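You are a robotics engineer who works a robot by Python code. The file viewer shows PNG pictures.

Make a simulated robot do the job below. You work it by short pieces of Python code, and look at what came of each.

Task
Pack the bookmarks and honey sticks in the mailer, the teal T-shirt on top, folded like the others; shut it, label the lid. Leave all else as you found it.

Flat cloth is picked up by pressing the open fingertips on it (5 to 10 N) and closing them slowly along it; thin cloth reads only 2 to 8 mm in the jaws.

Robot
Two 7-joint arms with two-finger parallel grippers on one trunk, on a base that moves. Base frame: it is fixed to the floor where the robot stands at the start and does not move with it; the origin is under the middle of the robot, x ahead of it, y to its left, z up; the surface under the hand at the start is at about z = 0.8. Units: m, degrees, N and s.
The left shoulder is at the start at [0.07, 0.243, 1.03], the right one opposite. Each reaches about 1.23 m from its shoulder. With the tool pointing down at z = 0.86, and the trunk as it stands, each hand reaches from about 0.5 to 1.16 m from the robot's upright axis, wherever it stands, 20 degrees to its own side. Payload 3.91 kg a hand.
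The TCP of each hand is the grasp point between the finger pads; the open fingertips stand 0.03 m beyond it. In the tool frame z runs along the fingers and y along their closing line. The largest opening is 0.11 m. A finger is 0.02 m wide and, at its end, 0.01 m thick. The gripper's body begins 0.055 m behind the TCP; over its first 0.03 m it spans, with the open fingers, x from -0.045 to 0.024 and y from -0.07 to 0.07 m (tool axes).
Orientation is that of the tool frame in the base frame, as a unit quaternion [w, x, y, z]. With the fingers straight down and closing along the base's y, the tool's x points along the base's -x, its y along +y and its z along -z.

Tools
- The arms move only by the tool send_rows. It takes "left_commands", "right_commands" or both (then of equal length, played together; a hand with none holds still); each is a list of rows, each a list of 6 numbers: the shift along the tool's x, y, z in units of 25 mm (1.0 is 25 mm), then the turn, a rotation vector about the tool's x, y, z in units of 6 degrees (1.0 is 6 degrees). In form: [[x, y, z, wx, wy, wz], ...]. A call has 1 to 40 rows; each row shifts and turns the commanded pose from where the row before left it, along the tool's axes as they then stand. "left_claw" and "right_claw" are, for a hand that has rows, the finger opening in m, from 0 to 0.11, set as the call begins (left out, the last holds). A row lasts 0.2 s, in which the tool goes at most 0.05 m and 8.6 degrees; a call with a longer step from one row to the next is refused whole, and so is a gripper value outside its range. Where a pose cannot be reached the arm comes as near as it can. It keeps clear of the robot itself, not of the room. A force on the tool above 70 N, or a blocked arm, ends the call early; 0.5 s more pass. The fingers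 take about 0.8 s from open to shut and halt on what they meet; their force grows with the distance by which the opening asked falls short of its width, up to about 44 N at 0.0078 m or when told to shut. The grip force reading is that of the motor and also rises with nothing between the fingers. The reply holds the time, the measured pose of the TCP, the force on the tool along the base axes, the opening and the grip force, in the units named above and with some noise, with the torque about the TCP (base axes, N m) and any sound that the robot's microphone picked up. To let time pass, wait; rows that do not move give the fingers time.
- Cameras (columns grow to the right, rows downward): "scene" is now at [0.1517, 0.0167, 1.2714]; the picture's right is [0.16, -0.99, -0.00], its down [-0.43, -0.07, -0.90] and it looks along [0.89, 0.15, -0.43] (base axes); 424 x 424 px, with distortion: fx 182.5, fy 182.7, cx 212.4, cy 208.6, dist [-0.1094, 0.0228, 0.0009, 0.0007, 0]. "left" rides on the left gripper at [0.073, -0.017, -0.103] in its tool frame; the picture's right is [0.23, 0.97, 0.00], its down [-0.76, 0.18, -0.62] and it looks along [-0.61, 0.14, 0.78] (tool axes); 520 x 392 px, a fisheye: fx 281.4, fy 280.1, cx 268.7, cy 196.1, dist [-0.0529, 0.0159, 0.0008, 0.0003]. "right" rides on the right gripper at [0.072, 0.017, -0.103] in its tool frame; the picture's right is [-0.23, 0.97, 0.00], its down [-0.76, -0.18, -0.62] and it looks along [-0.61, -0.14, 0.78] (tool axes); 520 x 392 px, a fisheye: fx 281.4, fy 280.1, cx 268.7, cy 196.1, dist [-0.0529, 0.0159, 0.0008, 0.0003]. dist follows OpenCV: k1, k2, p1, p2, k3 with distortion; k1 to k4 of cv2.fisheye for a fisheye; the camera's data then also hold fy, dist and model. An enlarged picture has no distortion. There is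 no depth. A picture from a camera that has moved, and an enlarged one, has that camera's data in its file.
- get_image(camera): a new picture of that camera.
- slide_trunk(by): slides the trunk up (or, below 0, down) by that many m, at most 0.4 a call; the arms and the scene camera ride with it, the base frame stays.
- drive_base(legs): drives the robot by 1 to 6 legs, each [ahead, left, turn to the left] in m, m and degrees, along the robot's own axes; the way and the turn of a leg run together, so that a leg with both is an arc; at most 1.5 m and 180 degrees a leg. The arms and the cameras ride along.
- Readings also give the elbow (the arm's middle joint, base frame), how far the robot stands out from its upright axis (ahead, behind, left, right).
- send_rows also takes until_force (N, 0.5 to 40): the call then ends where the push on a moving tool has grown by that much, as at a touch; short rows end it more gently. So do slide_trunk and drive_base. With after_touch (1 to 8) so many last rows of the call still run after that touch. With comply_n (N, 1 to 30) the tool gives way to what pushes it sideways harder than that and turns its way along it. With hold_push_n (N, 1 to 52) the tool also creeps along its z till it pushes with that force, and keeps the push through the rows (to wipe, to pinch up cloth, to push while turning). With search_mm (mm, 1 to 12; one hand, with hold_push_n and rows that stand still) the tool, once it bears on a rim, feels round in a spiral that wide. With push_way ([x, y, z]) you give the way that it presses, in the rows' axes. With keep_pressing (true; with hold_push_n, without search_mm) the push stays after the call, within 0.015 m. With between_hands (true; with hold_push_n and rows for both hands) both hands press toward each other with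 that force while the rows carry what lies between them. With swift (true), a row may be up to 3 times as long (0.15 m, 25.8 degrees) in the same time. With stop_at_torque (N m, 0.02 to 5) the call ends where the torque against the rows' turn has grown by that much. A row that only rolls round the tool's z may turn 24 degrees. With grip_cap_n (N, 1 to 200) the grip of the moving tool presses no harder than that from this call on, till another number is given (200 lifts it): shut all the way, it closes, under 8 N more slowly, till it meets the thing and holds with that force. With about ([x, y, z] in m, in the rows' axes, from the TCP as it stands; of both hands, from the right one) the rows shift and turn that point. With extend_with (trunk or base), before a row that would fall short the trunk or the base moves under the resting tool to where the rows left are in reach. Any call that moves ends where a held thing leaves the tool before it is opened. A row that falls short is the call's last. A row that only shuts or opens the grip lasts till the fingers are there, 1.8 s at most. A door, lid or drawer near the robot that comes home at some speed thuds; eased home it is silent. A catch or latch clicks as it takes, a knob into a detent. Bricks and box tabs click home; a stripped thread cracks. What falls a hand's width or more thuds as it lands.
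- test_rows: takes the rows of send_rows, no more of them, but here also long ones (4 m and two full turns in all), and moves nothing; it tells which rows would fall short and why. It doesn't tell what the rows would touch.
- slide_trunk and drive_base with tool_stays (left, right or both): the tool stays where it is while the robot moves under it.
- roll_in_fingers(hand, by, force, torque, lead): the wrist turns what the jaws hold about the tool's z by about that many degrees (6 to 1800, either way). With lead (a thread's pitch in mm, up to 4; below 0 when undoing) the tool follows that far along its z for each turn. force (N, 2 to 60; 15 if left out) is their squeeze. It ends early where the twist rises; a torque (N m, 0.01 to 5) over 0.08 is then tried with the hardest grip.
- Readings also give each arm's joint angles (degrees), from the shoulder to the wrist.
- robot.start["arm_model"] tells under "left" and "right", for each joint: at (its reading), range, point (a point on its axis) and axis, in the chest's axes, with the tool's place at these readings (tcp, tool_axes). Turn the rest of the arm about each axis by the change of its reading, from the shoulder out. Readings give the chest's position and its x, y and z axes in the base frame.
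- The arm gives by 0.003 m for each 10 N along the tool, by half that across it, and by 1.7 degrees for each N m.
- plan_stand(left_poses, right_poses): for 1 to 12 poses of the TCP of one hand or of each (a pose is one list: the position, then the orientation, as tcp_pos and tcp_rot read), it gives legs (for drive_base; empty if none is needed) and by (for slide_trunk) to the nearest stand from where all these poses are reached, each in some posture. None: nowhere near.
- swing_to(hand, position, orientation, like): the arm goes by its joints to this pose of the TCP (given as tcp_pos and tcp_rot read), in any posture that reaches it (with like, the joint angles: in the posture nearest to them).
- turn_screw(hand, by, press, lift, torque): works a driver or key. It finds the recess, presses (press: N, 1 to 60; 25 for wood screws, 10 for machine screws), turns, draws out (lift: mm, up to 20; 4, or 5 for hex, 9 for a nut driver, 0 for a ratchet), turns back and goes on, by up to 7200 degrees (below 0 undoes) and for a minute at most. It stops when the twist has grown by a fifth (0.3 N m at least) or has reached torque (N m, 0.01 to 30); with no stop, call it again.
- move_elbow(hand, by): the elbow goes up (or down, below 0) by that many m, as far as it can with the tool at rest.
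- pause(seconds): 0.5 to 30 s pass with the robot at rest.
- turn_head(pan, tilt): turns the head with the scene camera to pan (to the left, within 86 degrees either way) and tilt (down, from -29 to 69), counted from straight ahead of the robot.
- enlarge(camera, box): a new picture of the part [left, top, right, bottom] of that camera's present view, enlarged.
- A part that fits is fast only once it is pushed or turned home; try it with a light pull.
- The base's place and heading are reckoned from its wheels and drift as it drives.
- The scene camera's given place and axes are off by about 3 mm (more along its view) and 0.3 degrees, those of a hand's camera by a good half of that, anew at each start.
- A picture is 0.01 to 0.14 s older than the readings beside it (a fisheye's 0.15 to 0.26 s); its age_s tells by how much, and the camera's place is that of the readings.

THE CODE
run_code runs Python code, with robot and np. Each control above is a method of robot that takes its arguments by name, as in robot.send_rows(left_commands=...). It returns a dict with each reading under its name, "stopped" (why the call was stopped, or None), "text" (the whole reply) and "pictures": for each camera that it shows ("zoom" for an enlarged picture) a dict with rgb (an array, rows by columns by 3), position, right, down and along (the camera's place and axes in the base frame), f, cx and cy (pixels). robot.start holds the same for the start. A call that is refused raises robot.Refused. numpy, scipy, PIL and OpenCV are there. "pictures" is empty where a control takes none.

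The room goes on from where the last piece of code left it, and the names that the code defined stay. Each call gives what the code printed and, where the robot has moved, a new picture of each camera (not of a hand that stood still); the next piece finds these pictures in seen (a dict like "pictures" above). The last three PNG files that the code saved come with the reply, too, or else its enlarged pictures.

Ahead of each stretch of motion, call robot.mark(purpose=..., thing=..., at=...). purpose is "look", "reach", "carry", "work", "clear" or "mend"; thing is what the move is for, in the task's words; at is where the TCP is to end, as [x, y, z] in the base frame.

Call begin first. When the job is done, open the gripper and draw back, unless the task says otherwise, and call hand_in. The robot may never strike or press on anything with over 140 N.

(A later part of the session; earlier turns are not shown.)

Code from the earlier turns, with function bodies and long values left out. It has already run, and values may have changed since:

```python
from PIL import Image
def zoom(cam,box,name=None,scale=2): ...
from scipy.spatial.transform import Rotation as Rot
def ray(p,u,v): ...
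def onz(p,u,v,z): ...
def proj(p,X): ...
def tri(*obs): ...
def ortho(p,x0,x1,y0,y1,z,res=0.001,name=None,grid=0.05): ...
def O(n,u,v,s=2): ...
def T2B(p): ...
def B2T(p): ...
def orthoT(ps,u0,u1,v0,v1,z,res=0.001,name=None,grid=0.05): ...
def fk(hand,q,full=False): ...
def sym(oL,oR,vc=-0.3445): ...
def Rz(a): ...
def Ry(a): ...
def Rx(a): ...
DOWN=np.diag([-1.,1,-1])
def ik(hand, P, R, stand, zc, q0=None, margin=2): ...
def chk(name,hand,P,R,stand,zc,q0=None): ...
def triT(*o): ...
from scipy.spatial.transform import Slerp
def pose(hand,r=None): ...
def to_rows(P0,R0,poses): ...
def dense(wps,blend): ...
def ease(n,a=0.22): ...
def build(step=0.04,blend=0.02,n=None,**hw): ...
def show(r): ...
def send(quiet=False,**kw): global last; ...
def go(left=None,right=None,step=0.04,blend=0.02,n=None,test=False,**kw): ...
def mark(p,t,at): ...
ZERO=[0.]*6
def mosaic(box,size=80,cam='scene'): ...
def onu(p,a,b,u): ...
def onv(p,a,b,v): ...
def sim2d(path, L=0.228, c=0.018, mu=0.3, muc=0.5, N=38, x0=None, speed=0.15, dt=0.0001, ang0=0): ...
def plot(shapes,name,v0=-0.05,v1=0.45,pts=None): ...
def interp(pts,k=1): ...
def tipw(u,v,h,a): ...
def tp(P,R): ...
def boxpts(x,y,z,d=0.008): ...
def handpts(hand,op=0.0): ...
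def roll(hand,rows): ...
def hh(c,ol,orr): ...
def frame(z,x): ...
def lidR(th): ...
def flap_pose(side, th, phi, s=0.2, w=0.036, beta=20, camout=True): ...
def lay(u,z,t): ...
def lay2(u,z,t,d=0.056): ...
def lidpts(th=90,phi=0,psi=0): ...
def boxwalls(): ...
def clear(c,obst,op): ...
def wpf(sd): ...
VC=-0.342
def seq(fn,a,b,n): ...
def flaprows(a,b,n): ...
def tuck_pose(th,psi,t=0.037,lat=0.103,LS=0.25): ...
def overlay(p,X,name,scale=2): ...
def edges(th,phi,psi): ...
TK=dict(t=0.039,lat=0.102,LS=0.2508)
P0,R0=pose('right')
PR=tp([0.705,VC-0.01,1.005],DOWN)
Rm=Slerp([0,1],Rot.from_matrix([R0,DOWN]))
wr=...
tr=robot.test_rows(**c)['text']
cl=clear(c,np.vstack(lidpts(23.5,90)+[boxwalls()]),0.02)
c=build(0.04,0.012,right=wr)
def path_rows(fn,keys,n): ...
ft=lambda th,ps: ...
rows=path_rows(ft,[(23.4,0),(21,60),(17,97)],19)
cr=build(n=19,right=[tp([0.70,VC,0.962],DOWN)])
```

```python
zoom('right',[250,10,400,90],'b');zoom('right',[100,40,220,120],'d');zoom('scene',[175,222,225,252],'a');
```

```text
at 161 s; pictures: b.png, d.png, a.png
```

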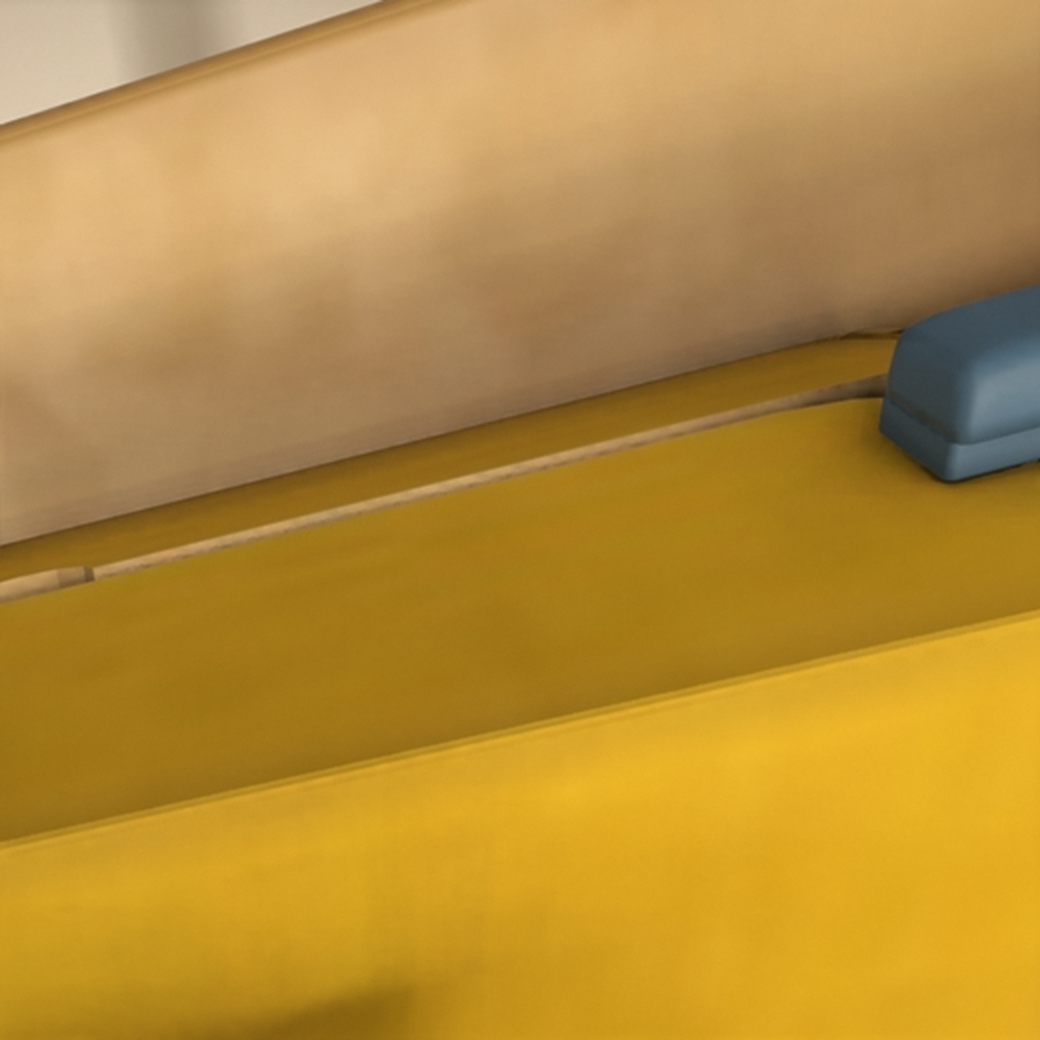

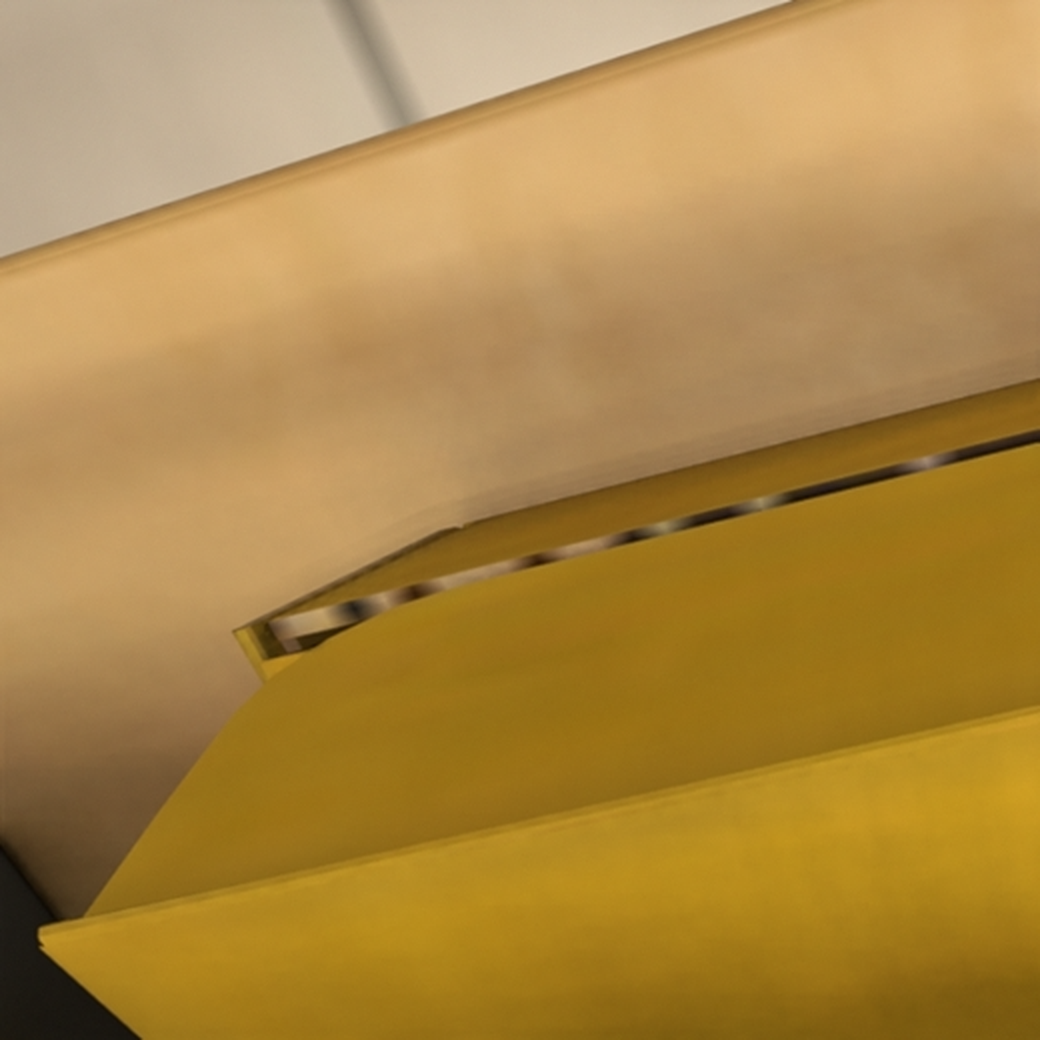

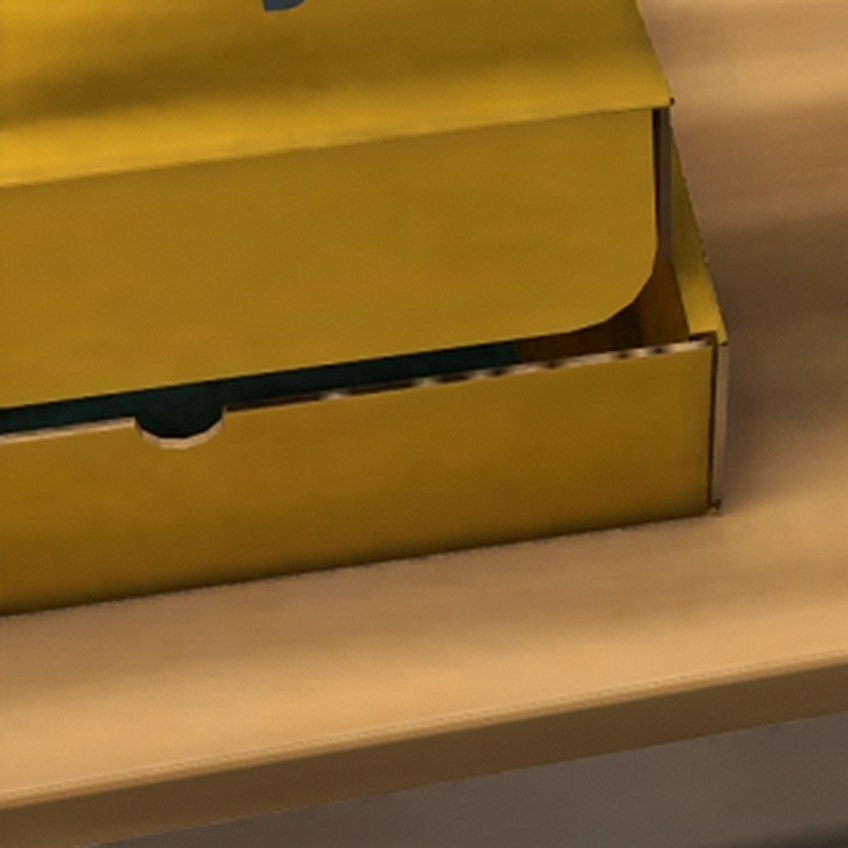

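```python
send(left_commands=path_rows(ft,[(17,97),(15.2,103)],3));
zoom('right',[100,20,400,120],'b');zoom('scene',[145,215,225,260],'a');zoom('left',[190,40,360,210],'c');
```

```text
t=162.0 stop=None
 left P[ 0.6687 -0.2097  0.8958] z[-0. -1.  0.] y[-1.    0.    0.05] F[-0.1  0.3  0.7] T[-0.15  0.3   0.01] open 0.0020 grip 27.8 q[  83   57 -120  111 -154  -42   39]
 right P[ 0.7025 -0.3396  0.9947] z[-0.  0. -1.] y[0. 1. 0.] F[-0.2 -0.9 -0.2] T[-0.04  0.02 -0.01] open 0.0696 grip 0.1 q[ 93  29 -99 111  90 -82  81]
left joints allow a turn about the tool's z of: [220.0, -150.0]
at 162 s; pictures: scene, left, b.png, a.png, c.png
```

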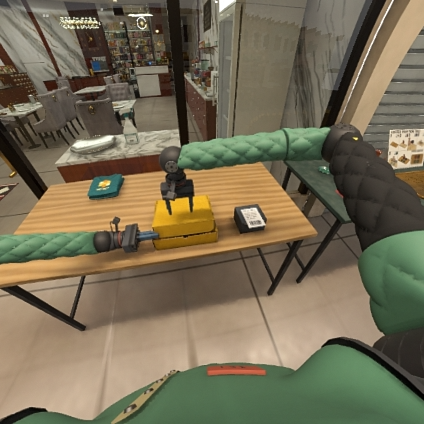

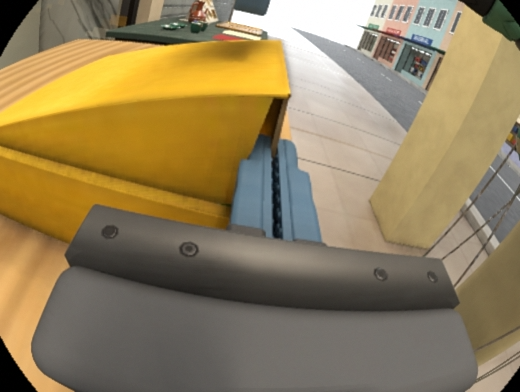

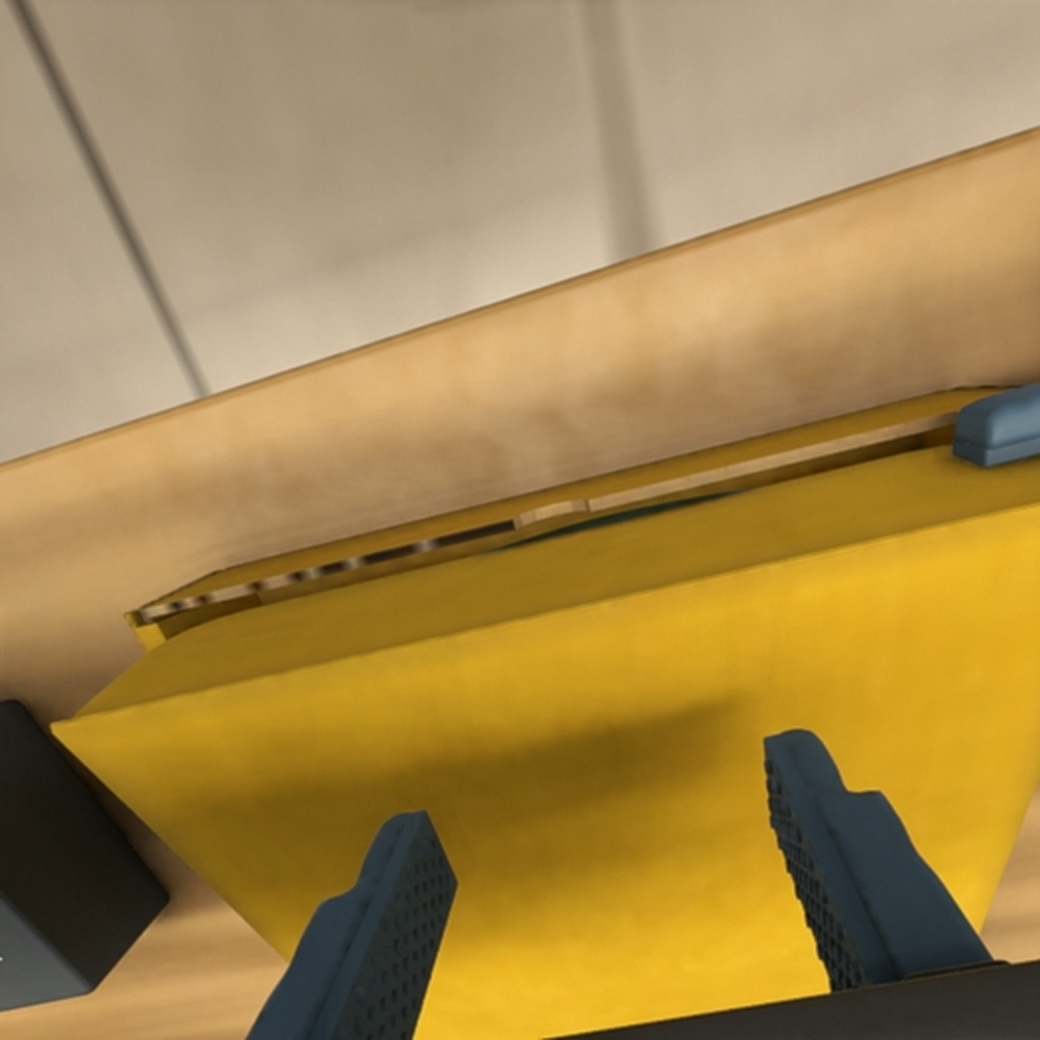

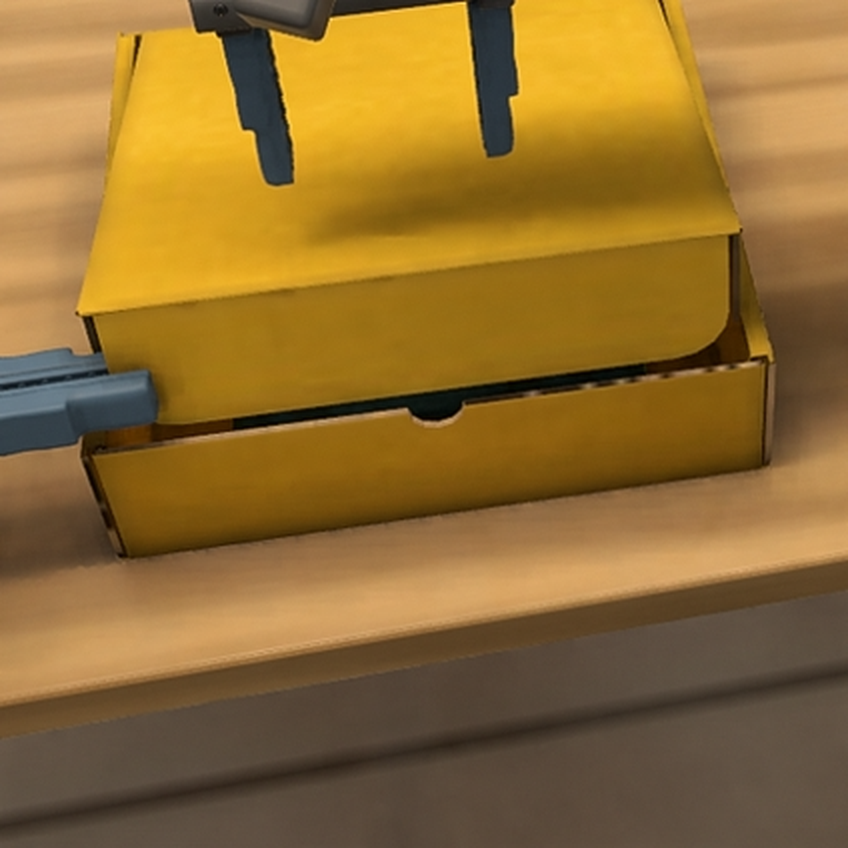

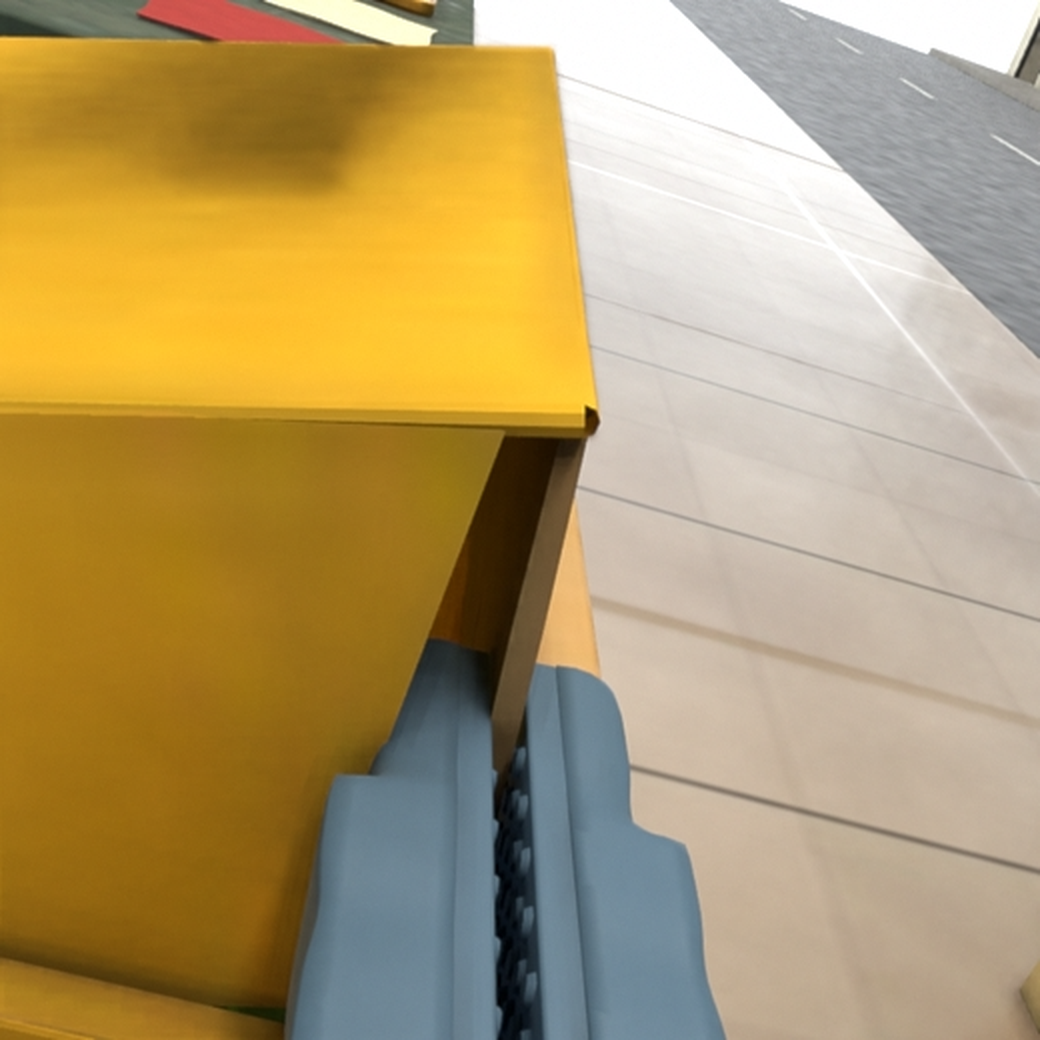

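```python
rows=path_rows(ft,[(15.2,103),(13,102),(11.4,100)],6)
cr=build(n=6,right=[tp([0.70,VC,0.920],DOWN)])
mark('work','mailer lid',ft(11.4,100)[0])
send(left_commands=rows,**cr,until_force=5);
zoom('right',[60,0,460,140],'b');zoom('scene',[145,215,225,260],'a');zoom('left',[190,40,360,210],'c');
```

```text
t=164.5 stop=stopped in row 6 (left hand): the force on the tool changed by as much as was asked; the commanded pose now lies on the row's line, as far along as the tool got
 left P[ 0.6657 -0.2101  0.8821] z[-0. -1.  0.] y[-1.    0.    0.03] F[ 1.2 -0.7  1. ] T[ 0.2   0.15 -0.02] open 0.0019 grip 27.0 q[  82   57 -120  110 -154  -42   37]
 right P[ 0.7005 -0.3418  0.9559] z[-0.  0. -1.] y[0. 1. 0.] F[ 0.1 -0.4 -0.1] T[0.01 0.02 0.02] open 0.0696 grip 0.0 q[  91   29 -100  111   87  -80   82]
left joints allow a turn about the tool's z of: [210.0, -150.0]
right joints allow a turn about the tool's z of: [90.0, -250.0]
stopped in row 6 (left hand): the force on the tool changed by as much as was asked; the commanded pose now lies on the row's line, as far along as the tool got
at 164 s; pictures: scene, right, left, b.png, a.png, c.png
```

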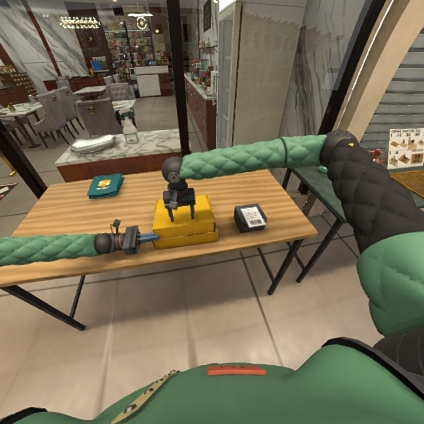

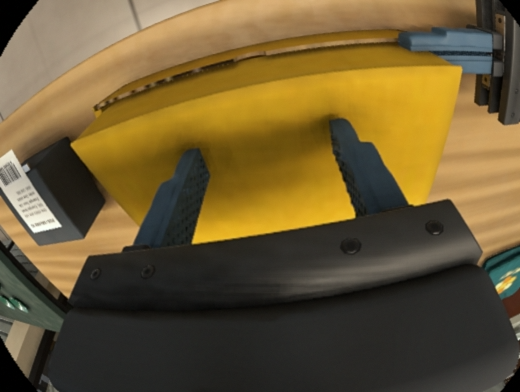

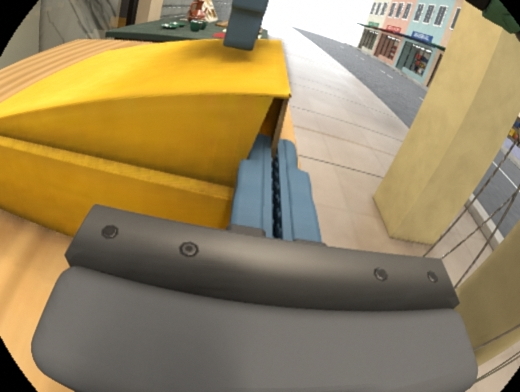

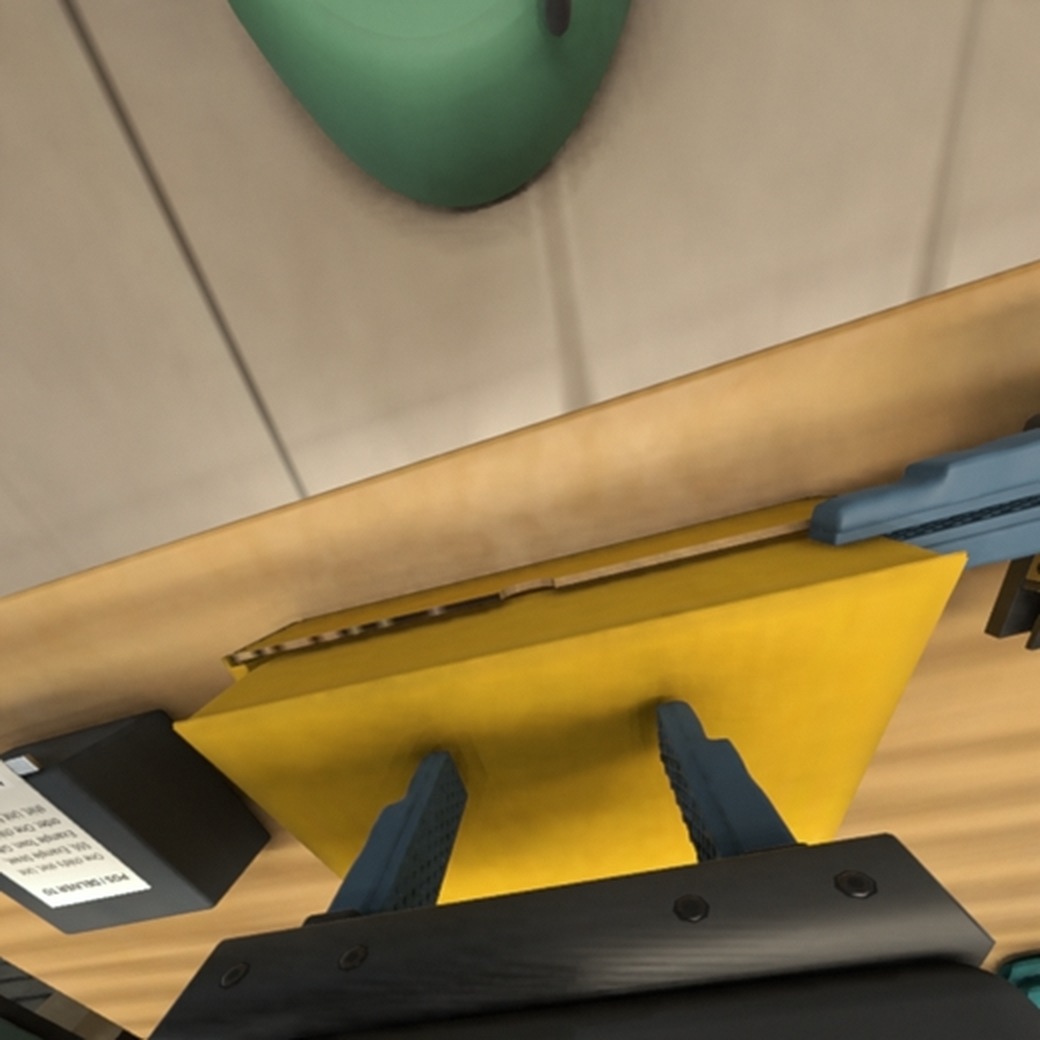

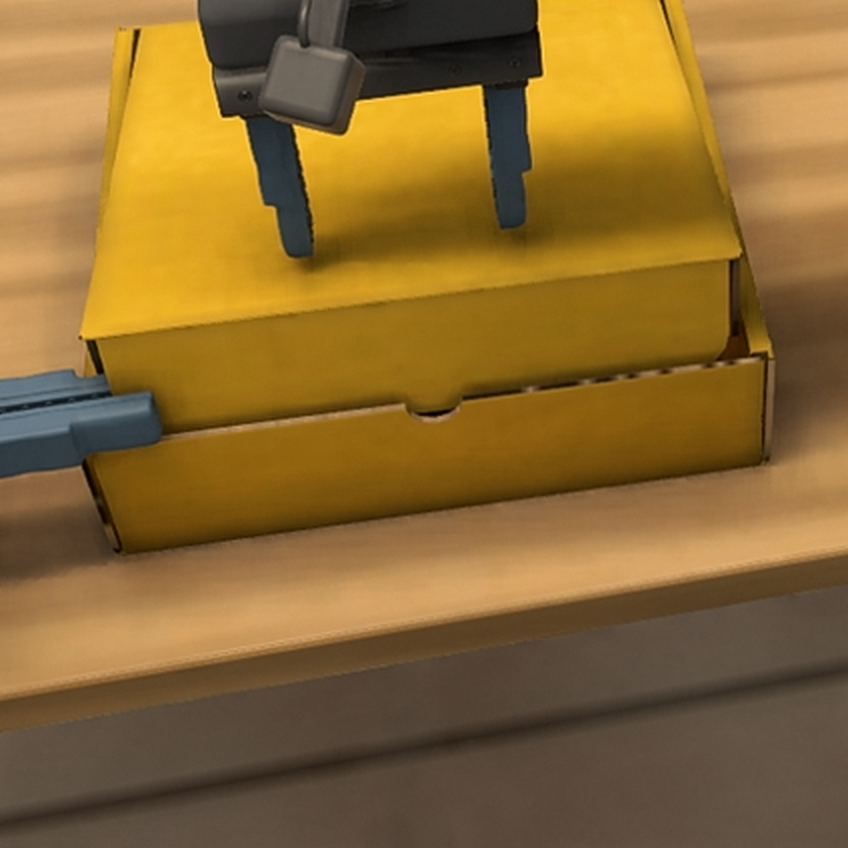

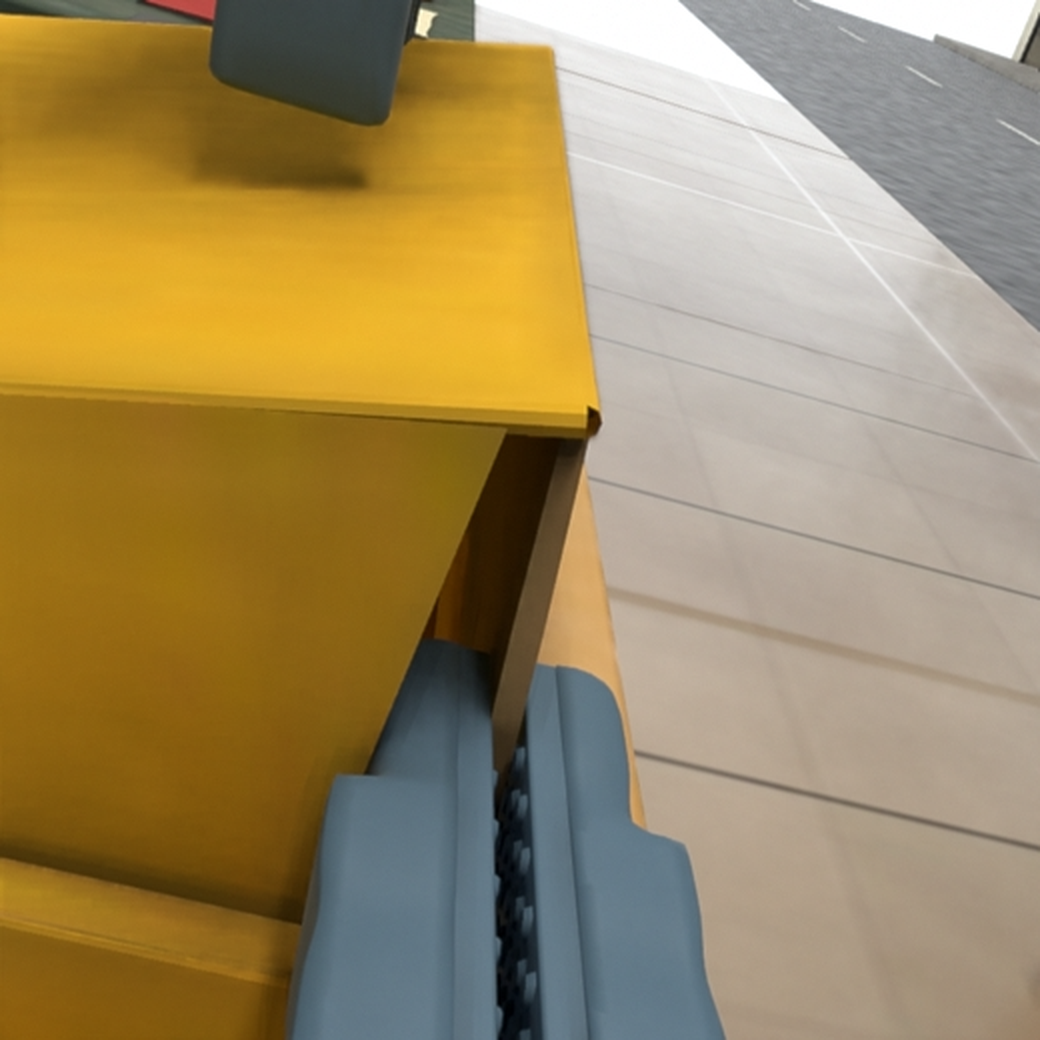

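```python
Pl,Rl=pose('left')
cr=build(n=3,right=[tp([0.70,VC,0.9178],DOWN)]); cl=build(n=3,left=[(Pl+[-0.002,0,0.0005],Ry(3)@Rl)])
send(**cl,**cr);
mark('clear','mailer lid',Pl+[-0.003,0.05,0.002])
send(left_commands=[[0,0.04,0,0,0,0]],left_claw=0.0085);
Pl,Rl=pose('left')
go(left=[(Pl+[0,0.045,0.001],Rl)],n=5);
zoom('scene',[145,215,225,260],'a');
```

```text
t=165.8 stop=None
 left P[ 0.6636 -0.2112  0.8825] z[ 0. -1.  0.] y[-1.   -0.    0.08] F[ 1.1 -0.   1. ] T[0.13 0.05 0.01] open 0.0018 grip 27.6 q[  82   57 -121  110 -154  -42   40]
 right P[ 0.699 -0.343  0.949] z[ 0.  0. -1.] y[0. 1. 0.] F[ 0.1 -1.3  2.9] T[0.09 0.   0.  ] open 0.0696 grip 0.0 q[  90   29 -100  112   86  -80   82]
left joints allow a turn about the tool's z of: [220.0, -150.0]
right joints allow a turn about the tool's z of: [90.0, -250.0]
t=166.4 stop=None
 left P[ 0.6631 -0.2106  0.8833] z[-0. -1.  0.] y[-1.    0.    0.08] F[-0.4 -0.4  1.3] T[ 0.02 -0.01  0.01] open 0.0075 grip 0.2 q[  82   57 -121  111 -154  -42   40]
 right P[ 0.6992 -0.3429  0.9489] z[ 0. -0. -1.] y[ 0.  1. -0.] F[ 0.9 -0.2  3.6] T[ 0.08 -0.01 -0.05] open 0.0695 grip 0.0 q[  90   29 -100  112   86  -80   82]
left joints allow a turn about the tool's z of: [220.0, -150.0]
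t=167.8 stop=None
 left P[ 0.6633 -0.1641  0.8839] z[-0. -1.  0.] y[-1.    0.    0.08] F[-0.3  0.2 -0.4] T[-0.02 -0.    0.  ] open 0.0076 grip 0.0 q[  84   60 -123  110 -157  -46   42]
 right P[ 0.6992 -0.3429  0.9488] z[ 0.01 -0.   -1.  ] y[ 0.  1. -0.] F[ 0.  -0.6  2.7] T[ 0.1   0.02 -0.04] open 0.0696 grip 0.1 q[  90   29 -100  112   86  -80   82]
left joints allow a turn about the tool's z of: [220.0, -140.0]
at 168 s; pictures: scene, right, left, a.png
```

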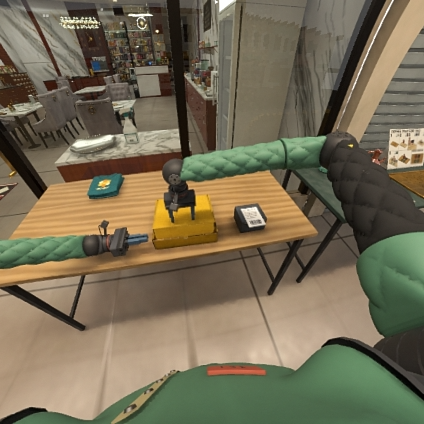

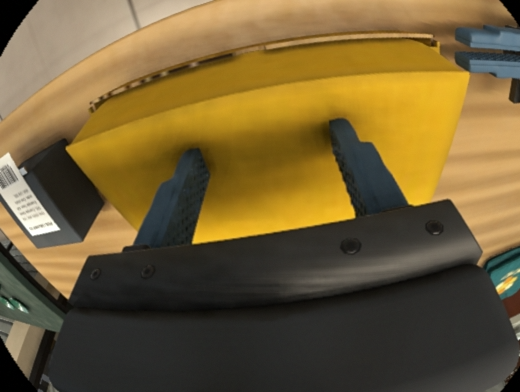

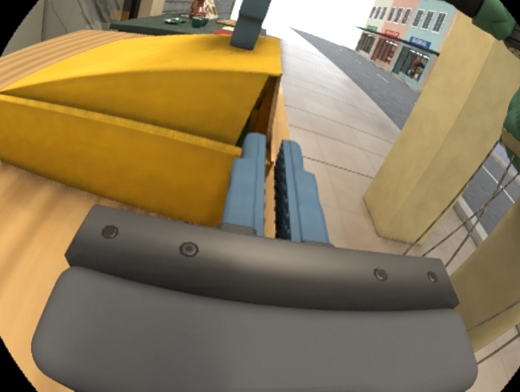

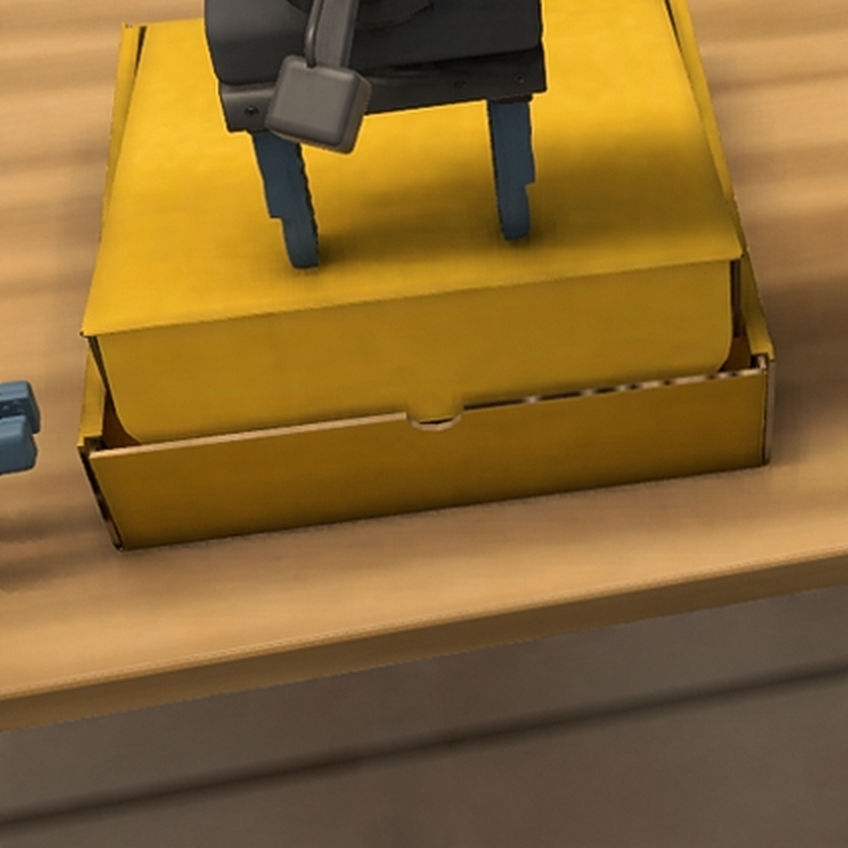

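```python
mark('work','mailer lid',[0.694,VC,0.90])
go(right=[tp([0.696,VC,0.895],DOWN),tp([0.694,VC,0.866],DOWN)],n=9,blend=0.005,until_force=12);
zoom('scene',[145,195,225,265],'a');zoom('left',[120,20,360,210],'c');zoom('right',[40,0,500,160],'b');
```

```text
t=170.5 stop=None
 left P[ 0.6634 -0.1642  0.8841] z[-0. -1.  0.] y[-1.    0.    0.08] F[ 0.3 -0.2 -0.1] T[0.03 0.01 0.01] open 0.0076 grip 0.1 q[  84   60 -123  110 -157  -46   42]
 right P[ 0.6941 -0.34    0.8978] z[-0. -0. -1.] y[-0.  1. -0.] F[-0.9 -2.   7.2] T[-0.1  -0.07 -0.05] open 0.0696 grip 0.0 q[  87   28 -103  110   82  -78   82]
right joints allow a turn about the tool's z of: [90.0, -250.0]
at 171 s; pictures: scene, right, a.png, c.png, b.png
```

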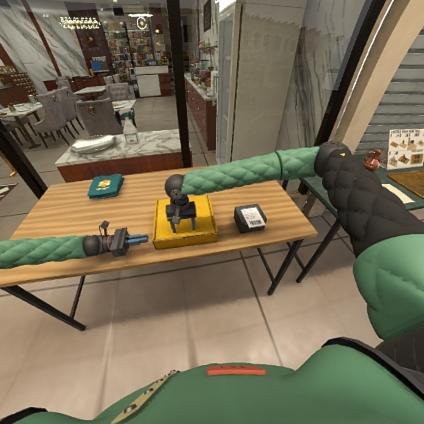

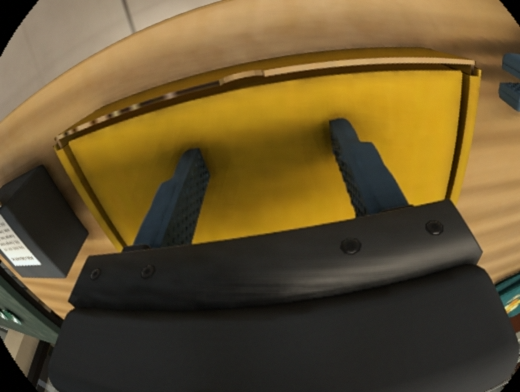

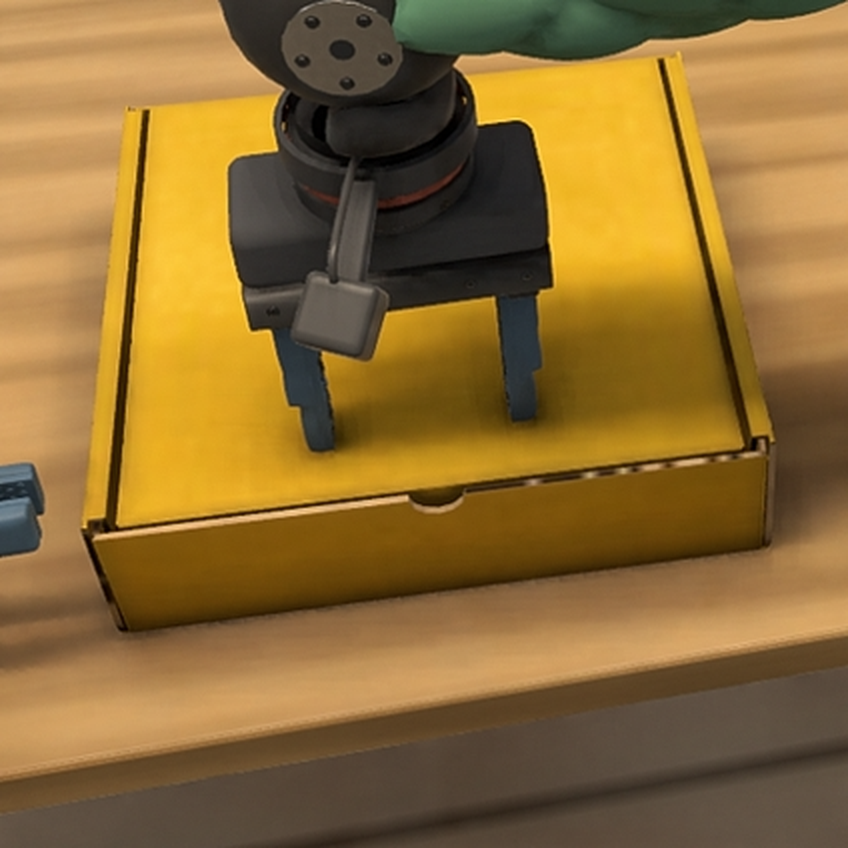

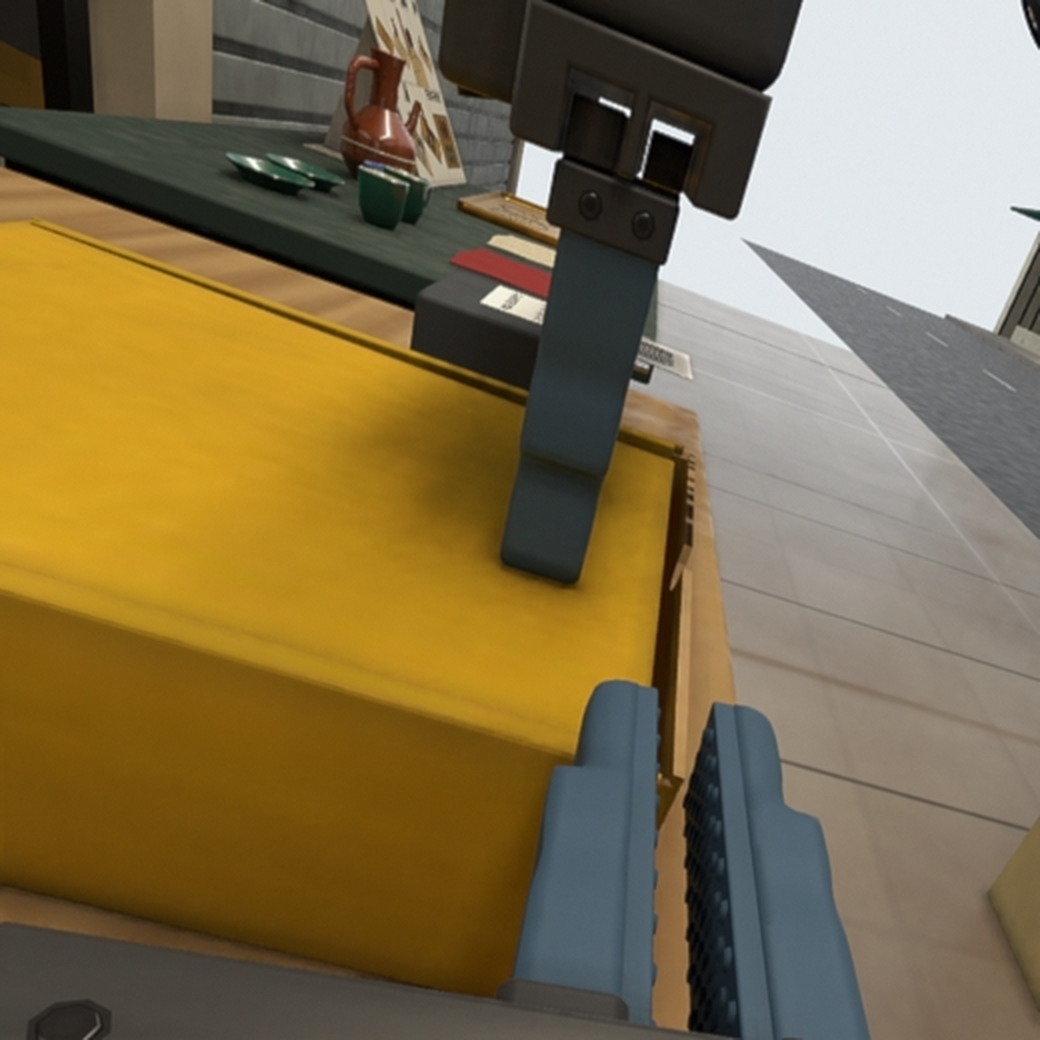

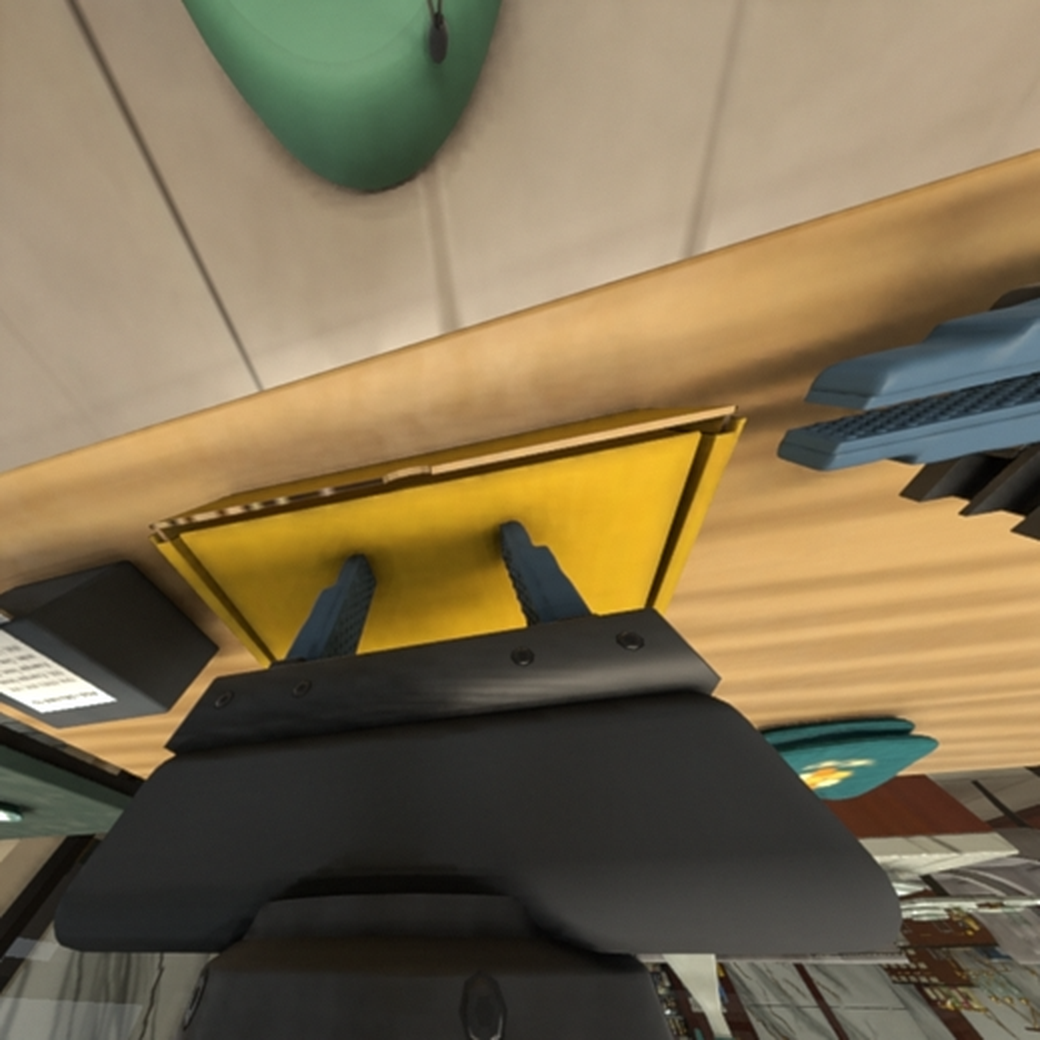

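```python
zoom('scene',[228,198,276,246],'a');
p=robot.get_image(camera='left')['pictures']['left']
zoom('left',[240,60,300,110],'c');
for px in [(385,205),(400,240),(440,245)]: print('pillar?',B2T(onz(p,*px,0.0)))
RLAB=frame([1,0,0],[0,-1,0])
Rm=Slerp([0,1],Rot.from_matrix([DOWN,RLAB]))
wr=[([0.694,VC,0.94],DOWN),([0.65,-0.52,0.965],Rm(0.5).as_matrix()),([0.595,-0.64,0.895],Rm(0.93).as_matrix()),([0.598,-0.648,0.872],RLAB)]
disp=boxpts((0.648,0.80),(-0.705,-0.585),(0.865,0.873),0.006); tab=boxpts((0.60,0.7),(-0.8,-0.3),(0.8,0.8),0.006)
c=build(0.04,0.015,right=wr); print(len(c['right_commands']),robot.test_rows(**c)['text'],clear(c,np.vstack([disp,tab]),0.025))
Image.fromarray(p['rgb']).resize((1040,784)).save('d.png')
```

```text
pillar? [-0.5423 -1.5667  0.    ]
pillar? [-0.5351 -1.2006  0.    ]
pillar? [-0.9947 -1.2401  0.    ]
23 every row is in reach {'right': array([0.077, 0.093, 0.108, 0.111, 0.112, 0.113, 0.114, 0.116, 0.113, 0.102, 0.094, 0.083, 0.066, 0.048, 0.033, 0.025, 0.02 , 0.018, 0.019, 0.022, 0.022,
       0.021, 0.021])}
at 171 s; pictures: scene, a.png, c.png, d.png
```

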